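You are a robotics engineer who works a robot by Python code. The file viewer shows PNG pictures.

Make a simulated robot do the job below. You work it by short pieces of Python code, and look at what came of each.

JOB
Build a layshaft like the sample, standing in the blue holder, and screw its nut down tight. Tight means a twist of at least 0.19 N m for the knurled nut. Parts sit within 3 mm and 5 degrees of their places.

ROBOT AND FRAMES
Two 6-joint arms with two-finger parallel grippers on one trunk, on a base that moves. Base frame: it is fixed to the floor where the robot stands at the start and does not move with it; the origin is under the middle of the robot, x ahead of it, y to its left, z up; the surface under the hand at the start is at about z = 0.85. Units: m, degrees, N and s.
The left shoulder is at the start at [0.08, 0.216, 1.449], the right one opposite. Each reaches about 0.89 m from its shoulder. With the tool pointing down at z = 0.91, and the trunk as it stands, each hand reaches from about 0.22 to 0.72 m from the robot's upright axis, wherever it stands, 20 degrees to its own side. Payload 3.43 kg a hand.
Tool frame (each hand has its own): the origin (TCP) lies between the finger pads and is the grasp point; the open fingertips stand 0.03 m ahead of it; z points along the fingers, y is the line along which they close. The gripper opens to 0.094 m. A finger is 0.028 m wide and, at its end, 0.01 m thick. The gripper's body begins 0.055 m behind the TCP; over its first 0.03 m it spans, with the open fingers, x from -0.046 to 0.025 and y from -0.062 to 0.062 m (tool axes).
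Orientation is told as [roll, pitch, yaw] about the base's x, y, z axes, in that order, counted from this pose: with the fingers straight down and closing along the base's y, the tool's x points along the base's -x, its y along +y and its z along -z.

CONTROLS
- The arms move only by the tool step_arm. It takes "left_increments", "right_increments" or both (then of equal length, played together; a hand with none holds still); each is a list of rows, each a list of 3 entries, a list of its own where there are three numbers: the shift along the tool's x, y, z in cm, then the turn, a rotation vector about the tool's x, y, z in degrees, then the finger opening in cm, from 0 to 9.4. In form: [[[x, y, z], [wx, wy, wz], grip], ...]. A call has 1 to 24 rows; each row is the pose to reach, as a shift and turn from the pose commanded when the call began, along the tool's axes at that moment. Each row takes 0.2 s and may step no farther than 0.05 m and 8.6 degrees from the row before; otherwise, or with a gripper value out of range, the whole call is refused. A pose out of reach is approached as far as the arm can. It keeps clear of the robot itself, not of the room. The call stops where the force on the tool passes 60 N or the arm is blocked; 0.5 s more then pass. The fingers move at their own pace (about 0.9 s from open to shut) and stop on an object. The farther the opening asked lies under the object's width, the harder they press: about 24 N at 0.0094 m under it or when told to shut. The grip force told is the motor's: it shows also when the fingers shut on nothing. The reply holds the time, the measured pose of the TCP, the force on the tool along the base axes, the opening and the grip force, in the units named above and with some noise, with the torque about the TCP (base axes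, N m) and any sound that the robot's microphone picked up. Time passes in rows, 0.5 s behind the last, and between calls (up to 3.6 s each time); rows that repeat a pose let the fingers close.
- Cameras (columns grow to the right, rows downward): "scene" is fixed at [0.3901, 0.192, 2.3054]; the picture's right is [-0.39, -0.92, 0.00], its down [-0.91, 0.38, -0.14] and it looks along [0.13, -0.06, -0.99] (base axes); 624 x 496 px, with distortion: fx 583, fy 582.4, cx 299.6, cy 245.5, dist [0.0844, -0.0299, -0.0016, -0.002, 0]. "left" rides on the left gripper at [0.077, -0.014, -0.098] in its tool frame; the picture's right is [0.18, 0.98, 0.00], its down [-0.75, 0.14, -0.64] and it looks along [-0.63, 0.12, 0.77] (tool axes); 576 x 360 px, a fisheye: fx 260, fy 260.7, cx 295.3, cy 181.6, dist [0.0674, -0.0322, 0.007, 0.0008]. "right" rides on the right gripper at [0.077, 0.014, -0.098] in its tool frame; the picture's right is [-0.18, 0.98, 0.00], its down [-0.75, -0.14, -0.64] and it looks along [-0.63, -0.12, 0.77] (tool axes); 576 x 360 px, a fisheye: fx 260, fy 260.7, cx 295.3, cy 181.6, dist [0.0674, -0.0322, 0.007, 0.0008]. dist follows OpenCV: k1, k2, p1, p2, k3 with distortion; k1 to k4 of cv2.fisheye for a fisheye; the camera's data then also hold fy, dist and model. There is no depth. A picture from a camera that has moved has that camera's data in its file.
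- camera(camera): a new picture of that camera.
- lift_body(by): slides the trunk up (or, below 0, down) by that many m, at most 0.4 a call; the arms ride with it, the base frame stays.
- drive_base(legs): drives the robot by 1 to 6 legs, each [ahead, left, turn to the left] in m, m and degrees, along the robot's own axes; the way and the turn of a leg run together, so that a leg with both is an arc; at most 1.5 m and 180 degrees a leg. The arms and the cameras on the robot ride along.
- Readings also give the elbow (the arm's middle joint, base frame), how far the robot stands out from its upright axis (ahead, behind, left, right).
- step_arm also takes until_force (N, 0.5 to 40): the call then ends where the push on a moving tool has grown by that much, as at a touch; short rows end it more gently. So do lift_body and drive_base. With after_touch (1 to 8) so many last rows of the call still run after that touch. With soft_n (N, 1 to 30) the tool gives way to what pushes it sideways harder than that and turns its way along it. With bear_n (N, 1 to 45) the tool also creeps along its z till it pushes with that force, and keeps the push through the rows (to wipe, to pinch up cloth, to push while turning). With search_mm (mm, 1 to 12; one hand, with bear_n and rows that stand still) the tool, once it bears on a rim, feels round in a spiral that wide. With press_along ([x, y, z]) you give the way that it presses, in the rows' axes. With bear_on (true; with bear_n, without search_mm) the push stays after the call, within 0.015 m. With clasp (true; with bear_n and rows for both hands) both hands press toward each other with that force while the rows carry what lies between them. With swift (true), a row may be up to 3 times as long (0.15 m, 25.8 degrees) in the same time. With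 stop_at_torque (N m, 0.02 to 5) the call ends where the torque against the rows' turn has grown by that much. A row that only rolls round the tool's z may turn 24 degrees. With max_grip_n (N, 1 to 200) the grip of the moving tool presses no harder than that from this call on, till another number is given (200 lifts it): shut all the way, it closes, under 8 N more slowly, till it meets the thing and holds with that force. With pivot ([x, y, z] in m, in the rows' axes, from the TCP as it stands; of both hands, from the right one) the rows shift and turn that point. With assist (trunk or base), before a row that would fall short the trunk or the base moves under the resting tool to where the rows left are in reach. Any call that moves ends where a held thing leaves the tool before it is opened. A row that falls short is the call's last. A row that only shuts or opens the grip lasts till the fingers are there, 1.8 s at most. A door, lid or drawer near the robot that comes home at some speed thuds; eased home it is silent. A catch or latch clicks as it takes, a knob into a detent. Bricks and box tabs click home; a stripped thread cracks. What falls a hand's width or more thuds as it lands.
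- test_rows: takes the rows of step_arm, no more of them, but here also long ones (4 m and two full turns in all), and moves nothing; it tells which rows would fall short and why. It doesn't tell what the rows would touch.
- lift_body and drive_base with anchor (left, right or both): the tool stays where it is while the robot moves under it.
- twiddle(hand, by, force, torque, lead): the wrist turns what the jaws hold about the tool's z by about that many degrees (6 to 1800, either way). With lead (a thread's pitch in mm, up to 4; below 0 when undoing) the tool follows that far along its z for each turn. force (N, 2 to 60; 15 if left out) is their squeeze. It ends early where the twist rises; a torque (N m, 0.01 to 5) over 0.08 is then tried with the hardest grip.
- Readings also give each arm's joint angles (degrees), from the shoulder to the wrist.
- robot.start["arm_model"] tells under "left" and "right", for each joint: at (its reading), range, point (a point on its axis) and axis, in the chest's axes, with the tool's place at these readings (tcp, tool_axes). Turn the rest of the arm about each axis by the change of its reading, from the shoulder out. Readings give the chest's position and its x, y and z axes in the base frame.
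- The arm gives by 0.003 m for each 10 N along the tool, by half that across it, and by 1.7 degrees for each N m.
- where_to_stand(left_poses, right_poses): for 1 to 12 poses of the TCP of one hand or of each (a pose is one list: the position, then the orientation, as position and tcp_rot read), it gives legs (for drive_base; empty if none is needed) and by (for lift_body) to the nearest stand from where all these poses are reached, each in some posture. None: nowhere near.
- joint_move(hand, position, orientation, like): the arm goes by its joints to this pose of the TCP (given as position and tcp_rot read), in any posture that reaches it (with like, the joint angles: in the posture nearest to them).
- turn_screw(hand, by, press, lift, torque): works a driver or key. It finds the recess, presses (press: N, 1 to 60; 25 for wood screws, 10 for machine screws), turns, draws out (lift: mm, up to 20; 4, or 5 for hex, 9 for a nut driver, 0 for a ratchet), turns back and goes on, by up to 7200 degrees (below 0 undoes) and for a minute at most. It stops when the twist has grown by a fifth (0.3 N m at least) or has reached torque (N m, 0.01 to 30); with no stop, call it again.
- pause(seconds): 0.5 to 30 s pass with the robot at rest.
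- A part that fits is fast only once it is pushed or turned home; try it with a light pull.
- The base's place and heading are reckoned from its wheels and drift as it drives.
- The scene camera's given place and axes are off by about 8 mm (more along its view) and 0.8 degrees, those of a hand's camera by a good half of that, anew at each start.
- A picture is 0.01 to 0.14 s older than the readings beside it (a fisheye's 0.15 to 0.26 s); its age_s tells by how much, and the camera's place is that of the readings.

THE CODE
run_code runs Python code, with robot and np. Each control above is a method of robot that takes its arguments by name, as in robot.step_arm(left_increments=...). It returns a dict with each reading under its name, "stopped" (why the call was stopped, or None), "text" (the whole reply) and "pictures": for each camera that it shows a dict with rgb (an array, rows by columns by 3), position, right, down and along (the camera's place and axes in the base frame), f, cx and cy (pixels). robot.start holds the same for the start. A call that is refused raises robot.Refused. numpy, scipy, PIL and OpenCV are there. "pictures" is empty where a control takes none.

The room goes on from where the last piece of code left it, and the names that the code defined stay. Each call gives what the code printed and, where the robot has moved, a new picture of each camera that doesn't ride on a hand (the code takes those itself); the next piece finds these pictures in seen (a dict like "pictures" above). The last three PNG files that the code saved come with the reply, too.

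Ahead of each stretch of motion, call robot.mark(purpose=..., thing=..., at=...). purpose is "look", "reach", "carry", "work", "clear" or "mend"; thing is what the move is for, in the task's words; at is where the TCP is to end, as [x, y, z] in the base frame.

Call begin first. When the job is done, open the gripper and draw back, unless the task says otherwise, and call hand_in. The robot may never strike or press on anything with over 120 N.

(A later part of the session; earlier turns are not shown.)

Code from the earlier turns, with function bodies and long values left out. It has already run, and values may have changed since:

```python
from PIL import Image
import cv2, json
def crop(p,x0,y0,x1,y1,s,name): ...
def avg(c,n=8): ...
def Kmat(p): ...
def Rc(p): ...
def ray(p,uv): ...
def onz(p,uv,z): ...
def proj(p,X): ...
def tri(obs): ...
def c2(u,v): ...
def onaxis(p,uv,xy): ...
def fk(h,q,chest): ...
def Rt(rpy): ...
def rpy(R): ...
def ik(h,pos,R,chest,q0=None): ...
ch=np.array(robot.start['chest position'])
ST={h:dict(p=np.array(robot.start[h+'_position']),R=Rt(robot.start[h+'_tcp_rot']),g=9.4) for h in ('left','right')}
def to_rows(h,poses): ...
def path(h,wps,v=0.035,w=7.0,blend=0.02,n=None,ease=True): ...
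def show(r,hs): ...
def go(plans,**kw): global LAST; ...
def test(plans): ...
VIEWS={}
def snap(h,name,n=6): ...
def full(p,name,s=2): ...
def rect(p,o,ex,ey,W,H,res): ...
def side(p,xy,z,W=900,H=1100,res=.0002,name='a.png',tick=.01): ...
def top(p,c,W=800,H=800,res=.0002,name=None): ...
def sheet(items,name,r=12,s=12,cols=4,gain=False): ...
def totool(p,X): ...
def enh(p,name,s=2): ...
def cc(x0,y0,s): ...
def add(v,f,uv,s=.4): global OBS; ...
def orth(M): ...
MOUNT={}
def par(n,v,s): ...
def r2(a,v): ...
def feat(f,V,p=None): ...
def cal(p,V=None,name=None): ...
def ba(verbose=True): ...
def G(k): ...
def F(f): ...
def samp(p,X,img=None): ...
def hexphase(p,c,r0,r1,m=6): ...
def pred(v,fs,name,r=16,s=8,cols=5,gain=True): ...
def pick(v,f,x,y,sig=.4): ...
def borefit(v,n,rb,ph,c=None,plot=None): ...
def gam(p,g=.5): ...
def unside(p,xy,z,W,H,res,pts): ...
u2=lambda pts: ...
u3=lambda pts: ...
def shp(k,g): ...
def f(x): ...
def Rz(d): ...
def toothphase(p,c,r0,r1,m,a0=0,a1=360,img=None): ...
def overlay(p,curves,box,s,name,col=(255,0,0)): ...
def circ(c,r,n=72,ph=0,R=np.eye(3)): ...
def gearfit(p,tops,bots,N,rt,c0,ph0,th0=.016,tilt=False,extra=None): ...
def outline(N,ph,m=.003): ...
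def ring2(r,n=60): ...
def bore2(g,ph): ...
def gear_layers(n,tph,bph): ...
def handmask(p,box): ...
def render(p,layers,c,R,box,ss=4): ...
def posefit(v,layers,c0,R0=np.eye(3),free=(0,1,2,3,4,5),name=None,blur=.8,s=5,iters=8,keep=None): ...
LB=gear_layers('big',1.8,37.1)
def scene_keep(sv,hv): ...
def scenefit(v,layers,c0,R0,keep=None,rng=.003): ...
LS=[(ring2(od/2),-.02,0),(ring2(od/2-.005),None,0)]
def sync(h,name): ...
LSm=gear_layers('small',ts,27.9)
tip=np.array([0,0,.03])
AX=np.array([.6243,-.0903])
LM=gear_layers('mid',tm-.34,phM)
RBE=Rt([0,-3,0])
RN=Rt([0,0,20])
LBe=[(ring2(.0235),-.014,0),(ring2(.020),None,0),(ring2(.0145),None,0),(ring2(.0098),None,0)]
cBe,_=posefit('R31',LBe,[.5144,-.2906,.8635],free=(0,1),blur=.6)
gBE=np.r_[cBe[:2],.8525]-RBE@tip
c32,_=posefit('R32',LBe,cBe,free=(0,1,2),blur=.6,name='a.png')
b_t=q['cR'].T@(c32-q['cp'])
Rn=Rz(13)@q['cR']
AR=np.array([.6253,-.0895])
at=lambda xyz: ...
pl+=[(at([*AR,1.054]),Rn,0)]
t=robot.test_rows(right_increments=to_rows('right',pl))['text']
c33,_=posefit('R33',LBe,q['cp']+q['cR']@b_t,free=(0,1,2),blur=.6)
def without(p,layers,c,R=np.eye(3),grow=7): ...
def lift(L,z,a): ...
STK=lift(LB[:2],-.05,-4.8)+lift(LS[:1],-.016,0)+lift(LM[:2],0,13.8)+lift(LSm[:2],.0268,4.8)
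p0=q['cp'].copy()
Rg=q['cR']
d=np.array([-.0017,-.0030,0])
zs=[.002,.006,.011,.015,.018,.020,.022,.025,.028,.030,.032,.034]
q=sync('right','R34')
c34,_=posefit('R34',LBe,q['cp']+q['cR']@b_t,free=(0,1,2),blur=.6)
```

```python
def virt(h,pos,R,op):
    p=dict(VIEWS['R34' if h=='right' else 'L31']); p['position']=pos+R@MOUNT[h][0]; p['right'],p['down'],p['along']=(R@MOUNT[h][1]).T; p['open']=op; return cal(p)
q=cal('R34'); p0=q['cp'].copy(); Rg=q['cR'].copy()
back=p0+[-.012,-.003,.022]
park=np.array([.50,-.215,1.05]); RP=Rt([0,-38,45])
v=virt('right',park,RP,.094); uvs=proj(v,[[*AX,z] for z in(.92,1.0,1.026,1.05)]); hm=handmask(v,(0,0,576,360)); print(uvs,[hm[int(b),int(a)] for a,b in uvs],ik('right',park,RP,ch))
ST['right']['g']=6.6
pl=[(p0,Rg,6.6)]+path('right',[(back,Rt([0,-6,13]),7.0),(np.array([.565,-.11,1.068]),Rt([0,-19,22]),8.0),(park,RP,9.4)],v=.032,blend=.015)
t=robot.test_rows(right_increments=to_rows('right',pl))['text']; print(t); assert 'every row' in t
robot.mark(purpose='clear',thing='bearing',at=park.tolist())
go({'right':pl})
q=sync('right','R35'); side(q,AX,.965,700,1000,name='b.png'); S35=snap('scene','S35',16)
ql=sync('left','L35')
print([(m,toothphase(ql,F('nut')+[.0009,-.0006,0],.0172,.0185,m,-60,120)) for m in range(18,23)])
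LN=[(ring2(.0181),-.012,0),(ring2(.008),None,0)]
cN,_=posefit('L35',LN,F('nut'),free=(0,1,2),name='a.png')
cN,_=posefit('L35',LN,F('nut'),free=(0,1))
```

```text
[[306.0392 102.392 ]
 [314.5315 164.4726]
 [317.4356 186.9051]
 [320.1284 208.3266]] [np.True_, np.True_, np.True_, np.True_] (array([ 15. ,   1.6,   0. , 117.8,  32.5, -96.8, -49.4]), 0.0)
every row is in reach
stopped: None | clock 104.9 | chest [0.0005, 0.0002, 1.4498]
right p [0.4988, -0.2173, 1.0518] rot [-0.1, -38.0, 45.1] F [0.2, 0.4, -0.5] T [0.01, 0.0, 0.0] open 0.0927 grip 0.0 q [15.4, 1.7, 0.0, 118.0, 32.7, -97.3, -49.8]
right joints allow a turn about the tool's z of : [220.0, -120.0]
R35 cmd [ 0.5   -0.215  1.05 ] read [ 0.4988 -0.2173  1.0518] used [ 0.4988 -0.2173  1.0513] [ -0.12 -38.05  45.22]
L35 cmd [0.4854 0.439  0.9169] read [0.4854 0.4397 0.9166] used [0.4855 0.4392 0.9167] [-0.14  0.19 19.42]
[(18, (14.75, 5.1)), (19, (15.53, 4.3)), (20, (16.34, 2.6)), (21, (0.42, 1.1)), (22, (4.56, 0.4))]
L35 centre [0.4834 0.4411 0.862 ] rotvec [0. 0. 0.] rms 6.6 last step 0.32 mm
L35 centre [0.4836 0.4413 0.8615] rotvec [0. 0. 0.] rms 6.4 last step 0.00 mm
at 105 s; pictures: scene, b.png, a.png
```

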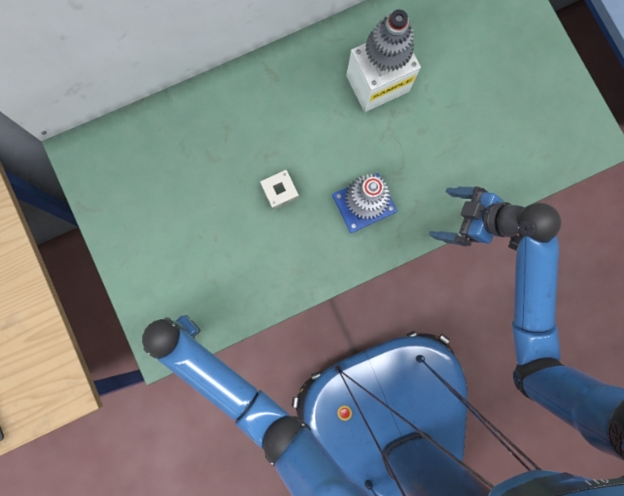

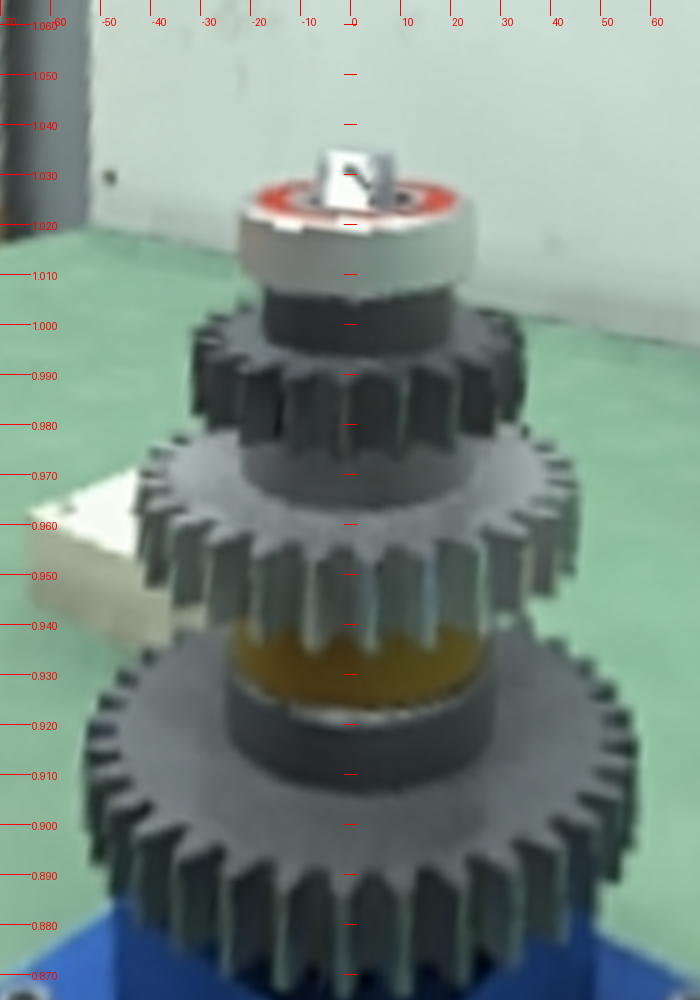

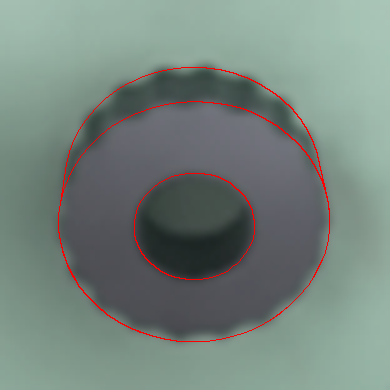

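```python
gN=np.r_[cN[:2],.8528]-RN@tip
robot.mark(purpose='reach',thing='knurled nut',at=gN.tolist())
go({'left':path('left',[(gN+[0,0,.005],RN,4.8)],v=.015)})
q=sync('left','L36'); c36,_=posefit('L36',LN,cN,free=(0,1,2),iters=12); c36b,_=posefit('L36',LN,cN,free=(0,1),name='a.png'); print('rel',c36-(q['cp']+q['cR']@tip))
c36=(c36+c36b)/2
gN=c36-[0,0,.0087]-RN@tip; assert np.linalg.norm(gN-q['cp'])<.01
go({'left':[(gN,RN,4.5),(gN,RN,0)]})
q=sync('left','L37'); c37,_=posefit('L37',LN,c36,free=(0,1,2),iters=12,name='a.png',s=8); print('nut top in tool',q['cR'].T@(c37-q['cp']))
c37b,_=posefit('L37',LN,np.r_[c36[:2],.8615],free=(0,1)); print('nut top in tool',q['cR'].T@(c37b-q['cp']))
```

```text
stopped: None | clock 106.0 | chest [0.0006, 0.0006, 1.4498]
left p [0.4838, 0.442, 0.8874] rot [-0.2, 0.2, 19.9] F [0.3, 0.0, -0.2] T [-0.02, 0.01, -0.03] open 0.0491 grip 0.0 q [29.4, 17.5, 0.0, 75.3, 0.2, -93.2, -9.4]
left joints allow a turn about the tool's z of : [160.0, -180.0]
L36 cmd [0.4836 0.4413 0.8878] read [0.4838 0.442  0.8874] used [0.4836 0.4418 0.8874] [-0.14  0.22 19.94]
L36 centre [0.4835 0.4408 0.86  ] rotvec [0. 0. 0.] rms 7.5 last step 0.03 mm
L36 centre [0.4827 0.4404 0.8615] rotvec [0. 0. 0.] rms 8.1 last step 0.00 mm
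rel [-0.0001 -0.0008  0.0027]
stopped: None | clock 107.3 | chest [0.0004, 0.0005, 1.4498]
left p [0.4823, 0.4408, 0.8824] rot [0.0, 0.1, 20.0] F [-0.8, -0.5, 0.2] T [0.01, -0.02, -0.01] open 0.0349 grip 23.8 q [29.2, 17.3, 0.0, 74.8, -0.1, -92.1, -9.2]
left joints allow a turn about the tool's z of : [160.0, -180.0]
L37 cmd [0.4831 0.4406 0.8821] read [0.4823 0.4408 0.8824] used [0.4825 0.4404 0.8823] [ 0.07 -0.01 19.95]
L37 centre [0.4838 0.4409 0.8612] rotvec [0. 0. 0.] rms 8.7 last step 0.10 mm
nut top in tool [-0.0014  0.      0.0211]
L37 centre [0.4836 0.4408 0.8615] rotvec [0. 0. 0.] rms 8.7 last step 0.00 mm
nut top in tool [-0.0012 -0.      0.0208]
at 107 s; pictures: scene, a.png
```

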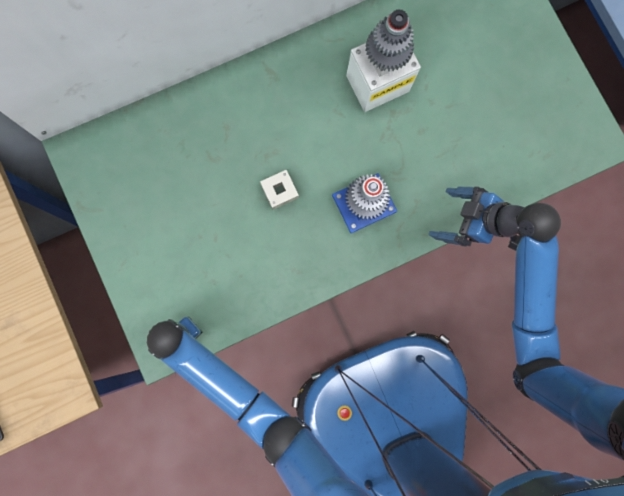

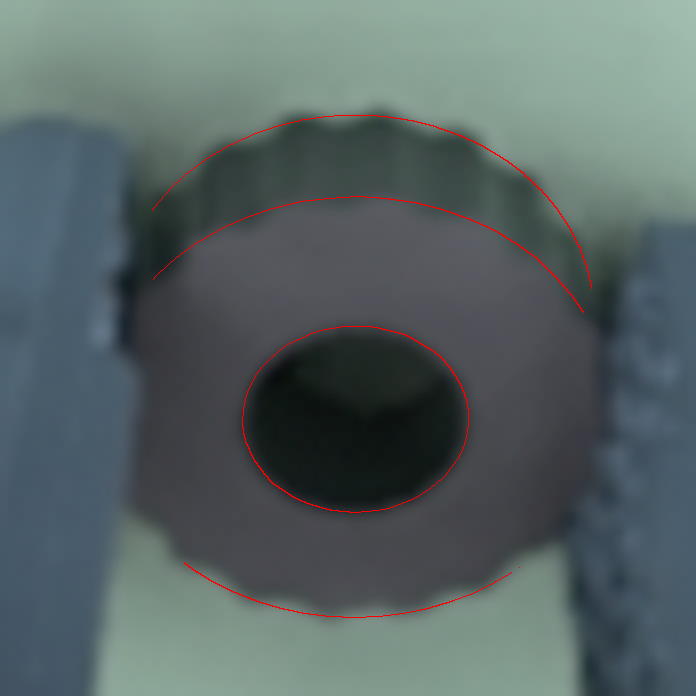

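```python
q=cal('L37'); n_t=np.array([-.0012,0,.021]); Rn=Rt([0,0,20]); AL=np.array([.6248,-.0903])
at=lambda xyz:np.array(xyz)-Rn@n_t
pl=path('left',[(q['cp']+[.008,-.012,.04],Rn,0),(at([.585,.2,.975]),Rn,0),(at([.622,-.015,1.059]),Rn,0),(at([*AL,1.059]),Rn,0)],v=.04,blend=.03)
pl+=[(at([*AL,1.0525]),Rn,0)]
t=robot.test_rows(left_increments=to_rows('left',pl))['text']; print(len(pl),t); print([float(ik('left',p,R,ch)[0][5]) for p,R,g in pl]); assert 'every row' in t
robot.mark(purpose='carry',thing='knurled nut',at=at([*AL,1.045]).tolist())
go({'left':pl})
q=sync('left','L38'); qr=sync('right','R38')
c38,_=posefit('L38',LN,q['cp']+q['cR']@n_t,free=(0,1)); print('pred',q['cp']+q['cR']@n_t)
STK2=STK+lift(LBe,.0528,0)
cst,Rst=posefit('L38',STK2,[*AL,.973],free=(0,1,2,5),keep=without(q,LN,c38),name='a.png')
side(qr,AX,1.035,900,700,.0001,name='b.png')
```

```text
18 every row is in reach
[-94.9, -98.8, -101.5, -103.3, -104.9, -106.1, -107.1, -107.9, -108.8, -110.0, -110.8, -111.1, -111.0, -110.1, -107.8, -104.8, -102.8, -101.7]
stopped: None | clock 111.3 | chest [0.0007, 0.0008, 1.4498]
left p [0.6257, -0.0918, 1.0747] rot [0.0, -0.3, 20.1] F [-0.3, 0.2, -0.6] T [0.02, 0.0, 0.03] open 0.0349 grip 24.0 q [-29.4, 51.5, 0.0, 50.0, -0.3, -101.3, 49.5]
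left joints allow a turn about the tool's z of : [220.0, -120.0]
L38 cmd [ 0.6237 -0.0907  1.0735] read [ 0.6257 -0.0918  1.0747] used [ 0.6262 -0.0916  1.0745] [ 0.1  -0.35 20.02]
R38 cmd [ 0.4988 -0.2173  1.0513] read [ 0.5005 -0.2159  1.0504] used [ 0.4997 -0.216   1.0503] [ -0.03 -37.86  45.  ]
L38 centre [ 0.6273 -0.0911  1.0535] rotvec [0. 0. 0.] rms 14.4 last step 0.01 mm
pred [ 0.6274 -0.0911  1.0535]
L38 centre [ 0.6249 -0.091   0.9737] rotvec [0.   0.   0.02] rms 8.4 last step 0.07 mm
at 111 s; pictures: scene, a.png, b.png
```

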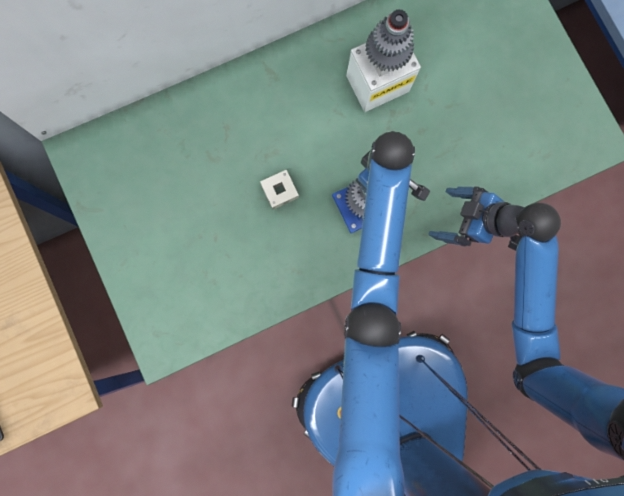

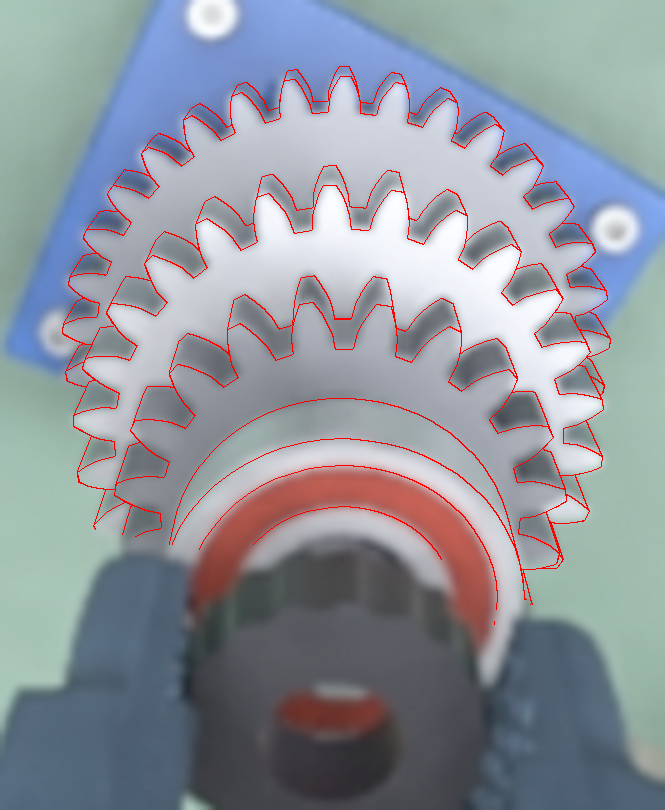

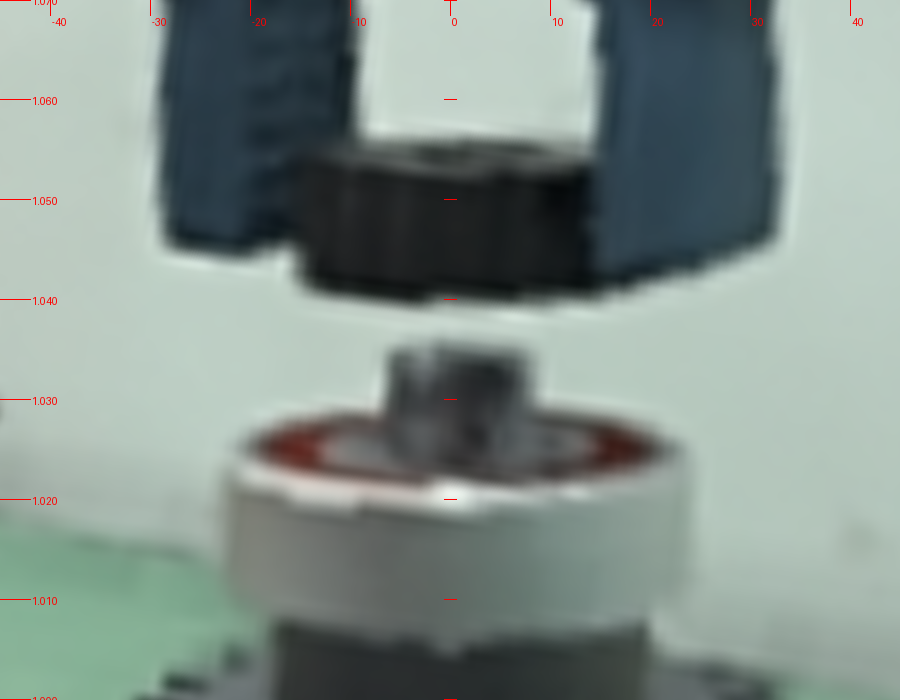

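```python
q=cal('L38'); p0=q['cp'].copy(); Rg=Rt([0,-.1,20]); d=np.array([-.0023,.0001,0])
zs=[.001,.003,.0045,.006,.007,.008,.009,.010,.011,.012,.013]
go({'left':[(p0+d-[0,0,z],Rg,0) for z in zs]},until_force=4)
def look_nut(k):
    q=sync('left',f'L{k}'); qr=sync('right',f'R{k}')
    c,_=posefit(f'L{k}',LN,q['cp']+q['cR']@n_t,free=(0,1)); print('pred',q['cp']+q['cR']@n_t)
    cst,Rst=posefit(f'L{k}',STK2,[*AL,.973],free=(0,1,2,5),keep=without(q,LN,c),name='a.png')
    print('stack axis - tool axis',cst[:2]-(q['cp']+q['cR']@tip)[:2],'tips over bearing',(q['cp']+q['cR']@tip)[2]-cst[2]-.0528)
    side(qr,AX,1.035,900,700,.0001,name='b.png',tick=.005); return q,c,cst
q,c39,cst=look_nut(39)
```

```text
(state from readings)
stopped: stopped in row 7 (left hand): the force on the tool changed by as much as was asked; the commanded pose now lies on the row's line, as far along as the tool got | clock 113.3 | chest [0.0011, 0.0004, 1.4486]
left p [0.6242, -0.09, 1.0659] rot [-0.2, 0.0, 20.1] F [1.9, -1.9, -1.3] T [0.01, -0.06, -0.01] open 0.0349 grip 23.8 q [-29.3, 50.7, 0.0, 50.2, 0.2, -100.6, 49.5]
left joints allow a turn about the tool's z of : [220.0, -120.0]
stopped in row 7 (left hand) : the force on the tool changed by as much as was asked; the commanded pose now lies on the row's line, as far along as the tool got
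L39 cmd [ 0.6242 -0.09    1.0659] read [ 0.6242 -0.09    1.0659] used [ 0.6242 -0.0903  1.0659] [-0.2  -0.03 20.03]
R39 cmd [ 0.4997 -0.216   1.0503] read [ 0.5009 -0.2164  1.0501] used [ 0.5001 -0.2165  1.05  ] [  0.01 -37.86  44.96]
L39 centre [ 0.6257 -0.0897  1.0449] rotvec [0. 0. 0.] rms 16.0 last step 0.00 mm
pred [ 0.6254 -0.09    1.0449]
L39 centre [ 0.6249 -0.0904  0.9742] rotvec [ 0.    0.   -0.06] rms 8.7 last step 0.02 mm
stack axis - tool axis [0.0007 0.    ] tips over bearing 0.008892482228979162
at 113 s; pictures: scene, a.png, b.png
```

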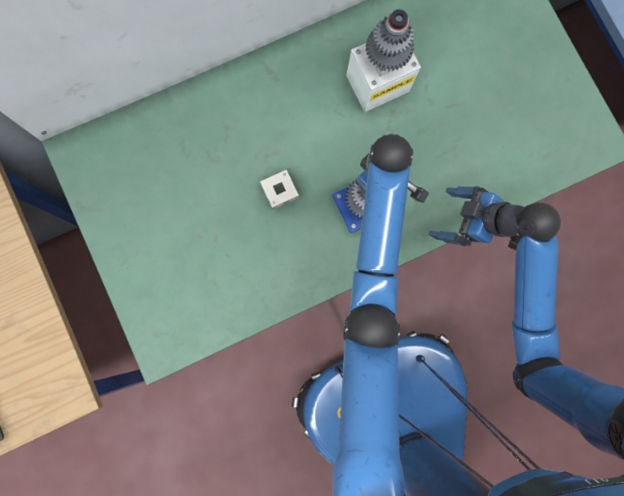

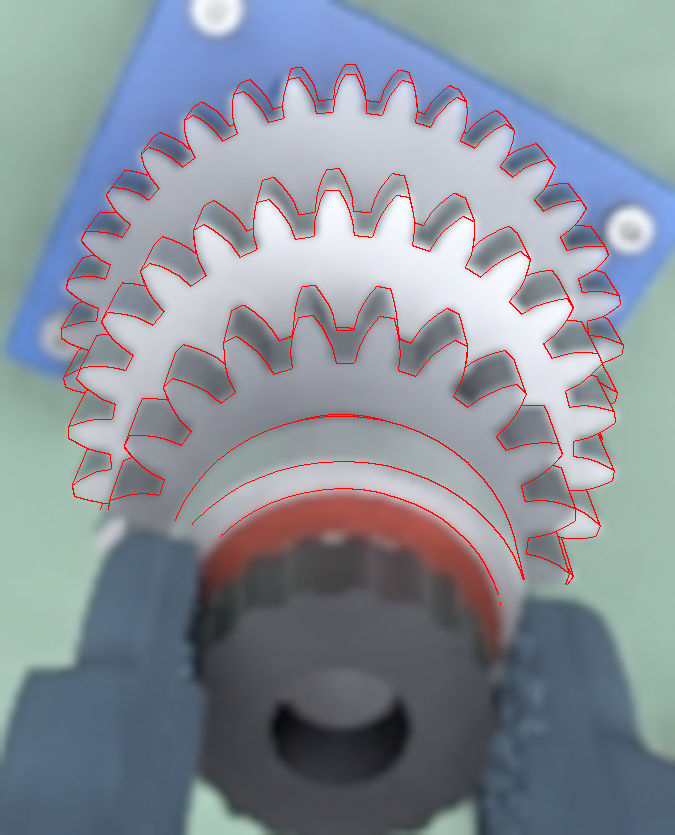

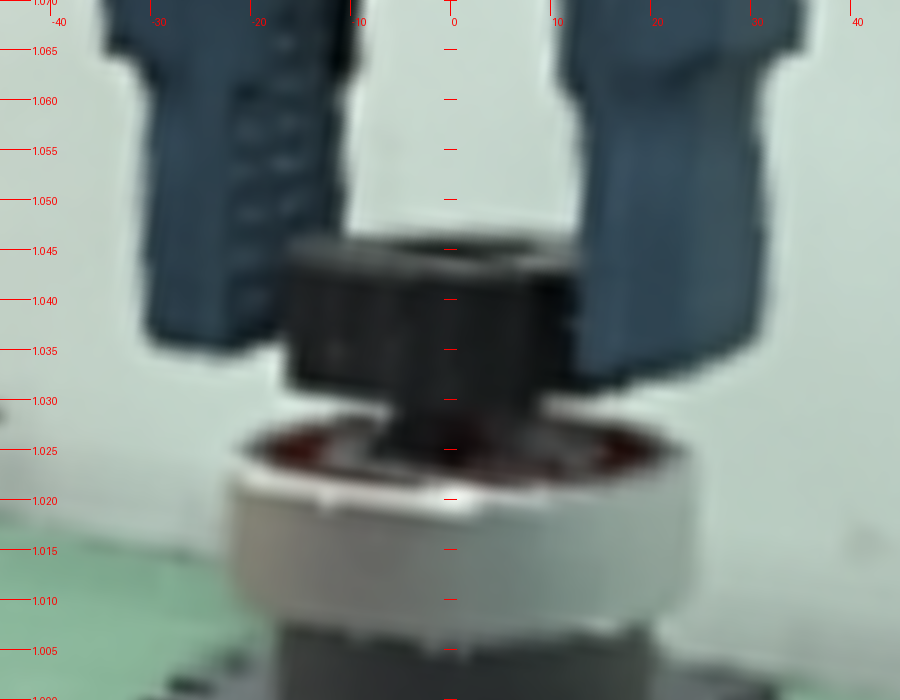

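```python
robot.mark(purpose='work',thing='knurled nut',at=[.6245,-.0903,1.0595])
r=robot.twiddle(hand='left',by=720,force=15,lead=1.5); LAST=r; print(r['text'])
q=sync('left','L40'); qr=sync('right','R40'); side(qr,AX,1.035,900,700,.0001,name='b.png',tick=.005); crop(gam(q,.7),210,0,410,200,5,'a.png')
```

```text
clock: 140.7
left_position: [0.6262, -0.0904, 1.0631]
left_tcp_rot: [-0.5, -0.1, -159.8]
left_contact_force: [1.1, 0.1, 0.3]
left_mean force: [-0.68, 0.08, -0.6]
left_wrist_torque: [0.01, 0.0, 0.01]
left_opening: 0.0543
left_finger_force: 0.0
left_joint angles: [-29.3, 51.9, 0.0, 47.3, -0.2, -99.6, -130.6]
left_elbow: [0.3489, 0.0651, 1.2568]
right_position: [0.5006, -0.2163, 1.0503]
right_tcp_rot: [0.0, -37.8, 44.9]
right_contact_force: [0.2, 0.0, 0.8]
right_mean force: [0.24, -0.11, -0.01]
right_wrist_torque: [-0.01, -0.01, 0.0]
right_opening: 0.0927
right_finger_force: 0.0
right_joint angles: [15.3, 1.7, 0.0, 118.0, 32.5, -97.3, -49.5]
right_elbow: [0.1247, -0.2277, 1.0902]
trunk travel left (down, up): [-0.78, 0.06]
robot x, y, heading: [-0.0014, 0.0001, -0.3]
stands out: [0.721, 0.332, 0.311, 0.363]
chest position: [0.0015, 0.0004, 1.448]
chest axes: [[1.0, 0.0, -0.0003], [0.0, 1.0, 0.0001], [0.0003, -0.0001, 1.0]]
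fingers rolled: 720.0
strokes: 5
L40 cmd [ 0.6242 -0.0903  1.0659] read [ 0.6262 -0.0904  1.0631] used [ 0.6263 -0.0899  1.0632] [  -0.46   -0.22 -159.94]
R40 cmd [ 0.5001 -0.2165  1.05  ] read [ 0.5006 -0.2163  1.0503] used [ 0.4998 -0.2164  1.0503] [ -0.02 -37.88  44.98]
at 141 s; pictures: scene, b.png, a.png
```

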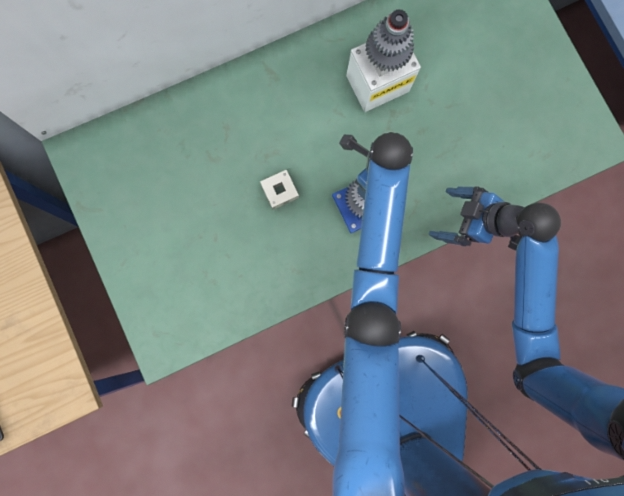

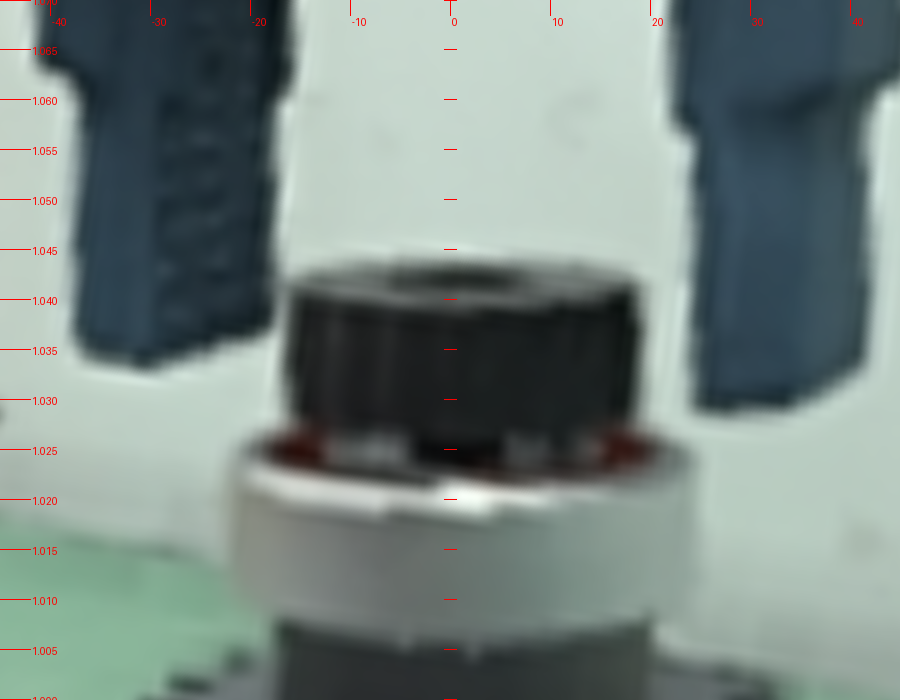

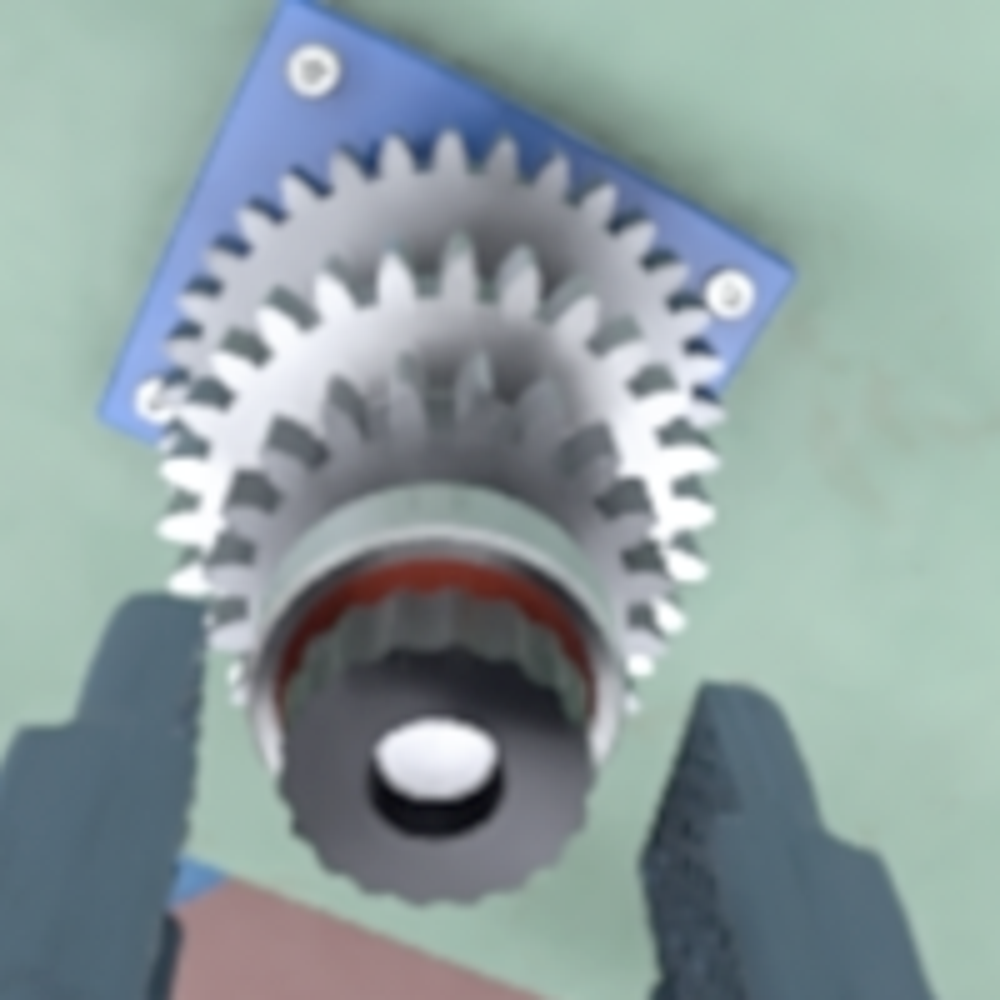

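```python
robot.mark(purpose='work',thing='knurled nut',at=[.6255,-.0903,1.0585])
r=robot.twiddle(hand='left',by=1440,force=15,torque=0.28,lead=1.5); LAST=r; print(r['stopped']); print(r['text'])
q=sync('left','L41'); qr=sync('right','R41'); side(qr,AX,1.035,900,700,.0001,name='b.png',tick=.005); crop(gam(q,.7),210,0,410,200,5,'a.png')
```

```text
the twist at the wrist rose to the torque asked for
clock: 183.4
left_position: [0.6271, -0.0915, 1.0609]
left_tcp_rot: [-0.3, 0.4, -104.6]
left_contact_force: [-0.1, -0.4, 0.1]
left_mean force: [-0.31, 0.09, 0.28]
left_wrist_torque: [0.02, 0.01, 0.0]
left_opening: 0.054
left_finger_force: 0.0
left_joint angles: [-29.4, 51.8, 0.0, 47.1, -0.3, -99.2, -75.3]
left_elbow: [0.3463, 0.0673, 1.2515]
right_position: [0.5007, -0.2163, 1.0503]
right_tcp_rot: [0.0, -37.8, 44.9]
right_contact_force: [-0.7, -0.4, -0.2]
right_mean force: [-0.18, -0.07, -0.27]
right_wrist_torque: [-0.03, -0.01, -0.02]
right_opening: 0.0927
right_finger_force: 0.0
right_joint angles: [15.3, 1.7, 0.0, 118.0, 32.5, -97.3, -49.5]
right_elbow: [0.1247, -0.2277, 1.0902]
trunk travel left (down, up): [-0.78, 0.06]
robot x, y, heading: [-0.0014, 0.0001, -0.3]
stands out: [0.679, 0.332, 0.311, 0.363]
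chest position: [0.0016, 0.0003, 1.448]
chest axes: [[1.0, 0.0, -0.0004], [0.0, 1.0, 0.0001], [0.0004, -0.0001, 1.0]]
fingers rolled: 705.0
strokes: 7
stopped: the twist at the wrist rose to the torque asked for
L41 cmd [ 0.6263 -0.0899  1.0632] read [ 0.6271 -0.0915  1.0609] used [ 0.627  -0.0915  1.0609] [  -0.21    0.39 -104.61]
R41 cmd [ 0.4998 -0.2164  1.0503] read [ 0.5007 -0.2163  1.0503] used [ 0.4999 -0.2164  1.0503] [ -0.01 -37.88  44.98]
at 183 s; pictures: scene, b.png, a.png
```

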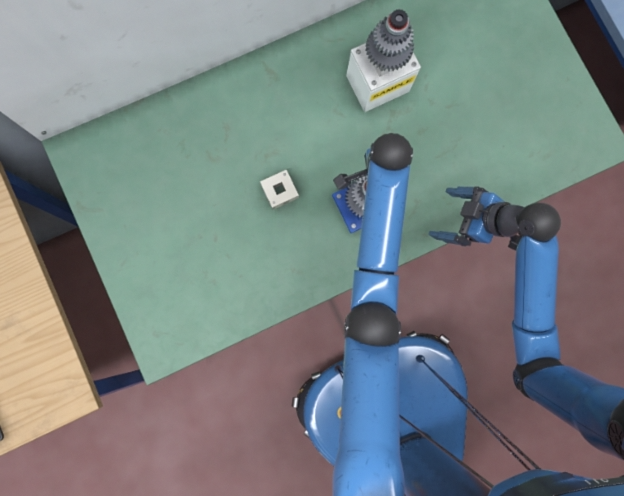

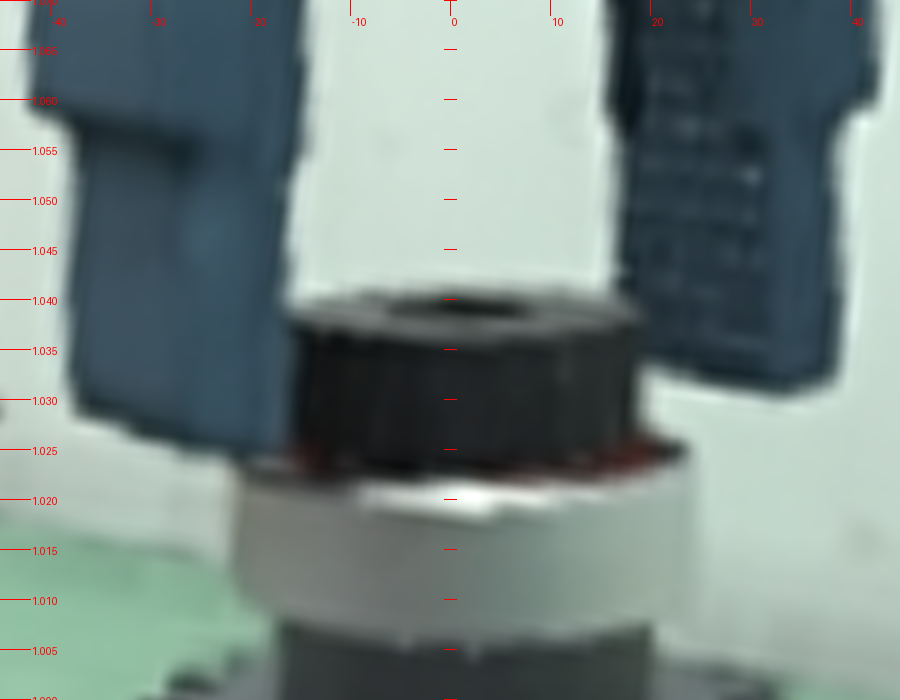

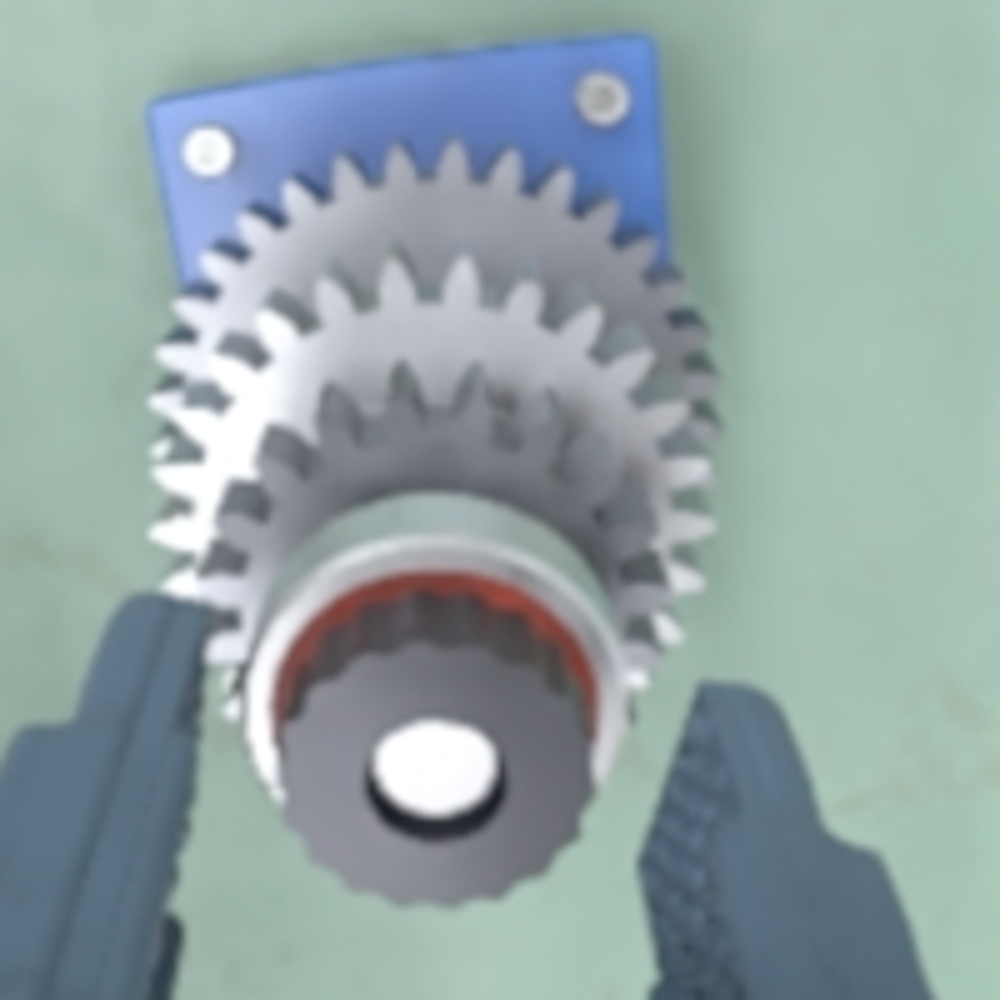

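```python
R41=snap('right','R41b',24); L41=snap('left','L41b',16)
def front(p,xy,r,z0,z1,W=160,res=.00005,half=35):
    """unrolled front strip of a cylinder of radius r"""
    d=p['position'][:2]-xy; a0=np.arctan2(d[1],d[0]); a=a0+np.radians(np.linspace(-half,half,W)); z=np.arange(z1,z0,-res)
    X=np.stack([xy[0]+r*np.cos(a)[None]+0*z[:,None],xy[1]+r*np.sin(a)[None]+0*z[:,None],z[:,None]+0*a[None]],-1)
    return z,samp(p,X,p['rgb'].astype(np.float32))
def edges(p,xy,r,z0,z1):
    from scipy.signal import find_peaks
    from scipy.ndimage import gaussian_filter1d
    z,I=front(p,xy,r,z0,z1); g=np.linalg.norm(gaussian_filter1d(I.mean(1),6,axis=0,order=1),axis=1); k,_=find_peaks(g,height=.5,distance=20)
    return [(round(float(z[i]),4),round(float(g[i]),1)) for i in k]
ps,pm=cal('R1'),cal('R41b')
cm,_=posefit('R41b',STK2,[*AL,.973],free=(0,1,2,5),blur=.6,keep=without(pm,[(ring2(.045),0,.05)],np.array([*AL,1.033])))
for nm,r_,z0,z1 in [('nut',.018,.115,.137),('bearing',.0235,.099,.123),('small teeth',.031,.073,.097),('spacer',.0245,.025,.037)]:
    print(nm,'\n  sample',edges(ps,G('S')[:2],r_,1.0375+z0,1.0375+z1),'\n  mine  ',edges(pm,cm[:2],r_,.9065+z0,.9065+z1))
q=cal('L41b'); LN2=[(ring2(.0178),-.0125,0),(ring2(.008),None,0)]
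cn,_=posefit('L41b',LN2,[*AL,1.039],free=(0,1,2),iters=14)
cst,Rst=posefit('L41b',STK2,[*cn[:2],.973],keep=without(q,LN2,cn),iters=10)
print('nut top over bearing top',cn[2]-cst[2]-.0528)
Image.fromarray(np.hstack([np.array(side(gam(ps,.7),G('S')[:2],1.152,600,600,.0001,name='b.png',tick=.005)),np.array(side(gam(pm,.7),cm[:2],1.021,600,600,.0001,name='b.png',tick=.005))])).save('b.png')
```

```text
R41b centre [ 0.6256 -0.0897  0.9716] rotvec [0.   0.   0.45] rms 10.6 last step 0.02 mm
nut 
  sample [(1.1692, 6.6), (1.1577, 7.7), (1.1559, 2.3)] 
  mine   [(1.0425, 5.4), (1.0403, 2.2), (1.0383, 3.1), (1.0244, 7.8), (1.0222, 4.3)]
bearing 
  sample [(1.1566, 7.1), (1.1546, 1.9), (1.1429, 4.8), (1.1404, 1.6)] 
  mine   [(1.0255, 6.9), (1.0233, 3.5), (1.0108, 2.5)]
small teeth 
  sample [(1.1169, 1.1), (1.1149, 2.9)] 
  mine   [(1.0022, 1.1), (0.9999, 1.0), (0.9855, 0.8)]
spacer 
  sample [(1.0686, 1.8), (1.0665, 1.3)] 
  mine   [(0.9353, 1.5), (0.9333, 1.4)]
L41b centre [ 0.626  -0.0859  1.0469] rotvec [0. 0. 0.] rms 26.6 last step 0.03 mm
L41b centre [ 0.6261 -0.0889  0.9718] rotvec [-2.16  0.15 -0.08] rms 17.0 last step 0.23 mm
nut top over bearing top 0.022295257611572875
at 183 s; pictures: b.png
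```

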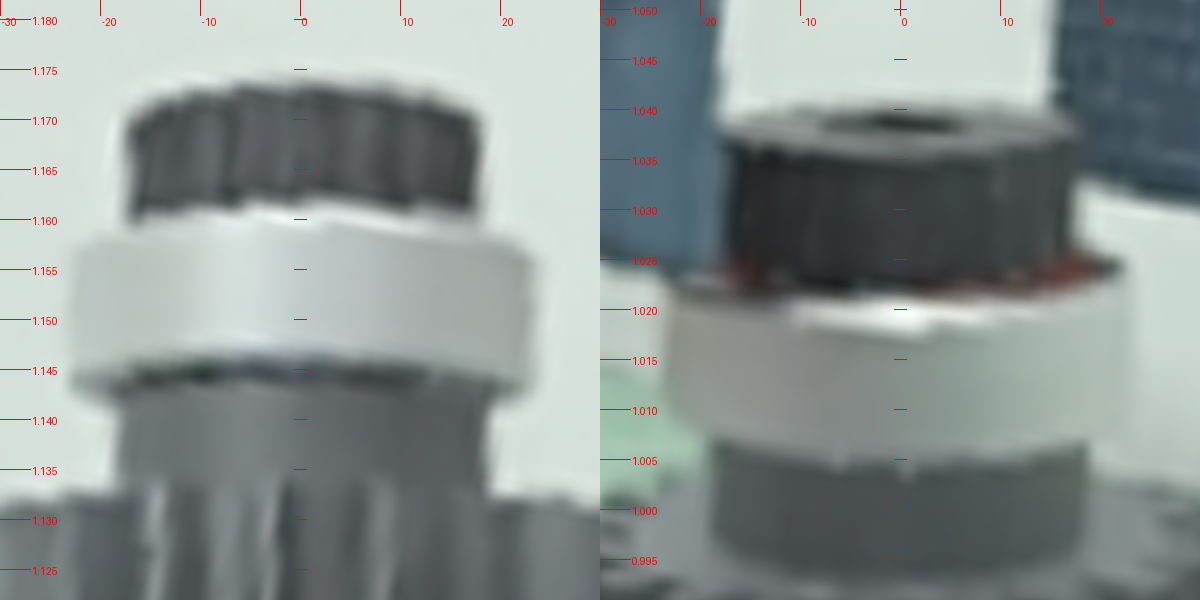

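```python
q=cal('L41'); ST['left']=dict(p=q['cp'].copy(),R=q['cR'].copy(),g=5.4)
# check from the left picture, with the bright shaft end masked out
qb=cal('L41b'); c0=np.r_[(qb['cp']+qb['cR']@tip)[:2],1.039]
keep=cv2.dilate((qb['rgb'].min(2)>225).astype(np.uint8),np.ones((5,5),np.uint8))==0
cst,Rst=posefit('L41b',STK2,[*AL,.973],free=(0,1,2,5),keep=without(qb,LN2,c0,grow=11),iters=10)
overlay(gam(qb,.7),[circ(cst+[0,0,.0528],.020),circ(cst+[0,0,.0528],.018),circ(cst+[0,0,.0528+.0125],.018),circ(cst+[0,0,.0528+.0125],.008,36)],(250,90,345,190),10,'a.png')
print('gap at start',edges(cal('R39'),cm[:2],.018,1.028,1.049),edges(cal('R39'),cm[:2],.0235,1.005,1.028))
p0=q['cp'].copy(); Rg=q['cR'].copy(); end=np.array([.635,.075,1.088])
pl=path('left',[(p0+[0,0,.03],Rg,7.0),(end,Rg,9.4)],v=.028,blend=.012)
t=robot.test_rows(left_increments=to_rows('left',pl))['text']; print(t); print(np.array([p for p,R,g in pl])); assert 'every row' in t
robot.mark(purpose='clear',thing='knurled nut',at=end.tolist())
go({'left':pl})
qr=sync('right','R42'); S42=snap('scene','S42',16)
Image.fromarray(np.hstack([np.array(side(ps,G('S')[:2],1.091,700,1000,name='b.png')),np.array(side(qr,cm[:2],.96,700,1000,name='b.png'))])).save('b.png')
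crop(S42,240,0,440,250,5,'c.png')
posefit('R42',STK2+lift(LN2,.0528+.0125,0),cm,blur=.6)
```

```text
L41b centre [ 0.6263 -0.09    0.9752] rotvec [0.   0.   0.91] rms 10.8 last step 0.12 mm
gap at start [(1.0482, 6.1), (1.0464, 1.8), (1.0447, 3.0), (1.0326, 1.9), (1.031, 1.7)] [(1.0274, 0.8), (1.0258, 6.8), (1.0237, 3.8), (1.0117, 2.6)]
every row is in reach
[[ 0.627  -0.0915  1.0727]
 [ 0.6272 -0.0866  1.0888]
 [ 0.6284 -0.0625  1.0904]
 [ 0.6296 -0.0363  1.09  ]
 [ 0.6309 -0.0101  1.0895]
 [ 0.6322  0.0161  1.089 ]
 [ 0.6334  0.0423  1.0886]
 [ 0.6344  0.0632  1.0882]
 [ 0.635   0.075   1.088 ]]
stopped: None | clock 185.8 | chest [0.0014, 0.0003, 1.448]
left p [0.6334, 0.0762, 1.0884] rot [-0.3, 0.1, -104.7] F [0.0, 0.2, -0.4] T [0.04, 0.02, 0.01] open 0.092 grip 0.1 q [-14.2, 41.0, 0.0, 73.0, -0.2, -114.1, -90.5]
left joints allow a turn about the tool's z of : [80.0, -260.0]
R42 cmd [ 0.4999 -0.2164  1.0503] read [ 0.5005 -0.2163  1.0503] used [ 0.4997 -0.2164  1.0503] [ -0.03 -37.88  44.99]
R42 centre [ 0.6264 -0.0905  0.9725] rotvec [-0.07 -0.34  0.15] rms 11.4 last step 0.01 mm
at 186 s; pictures: scene, a.png, b.png, c.png
```

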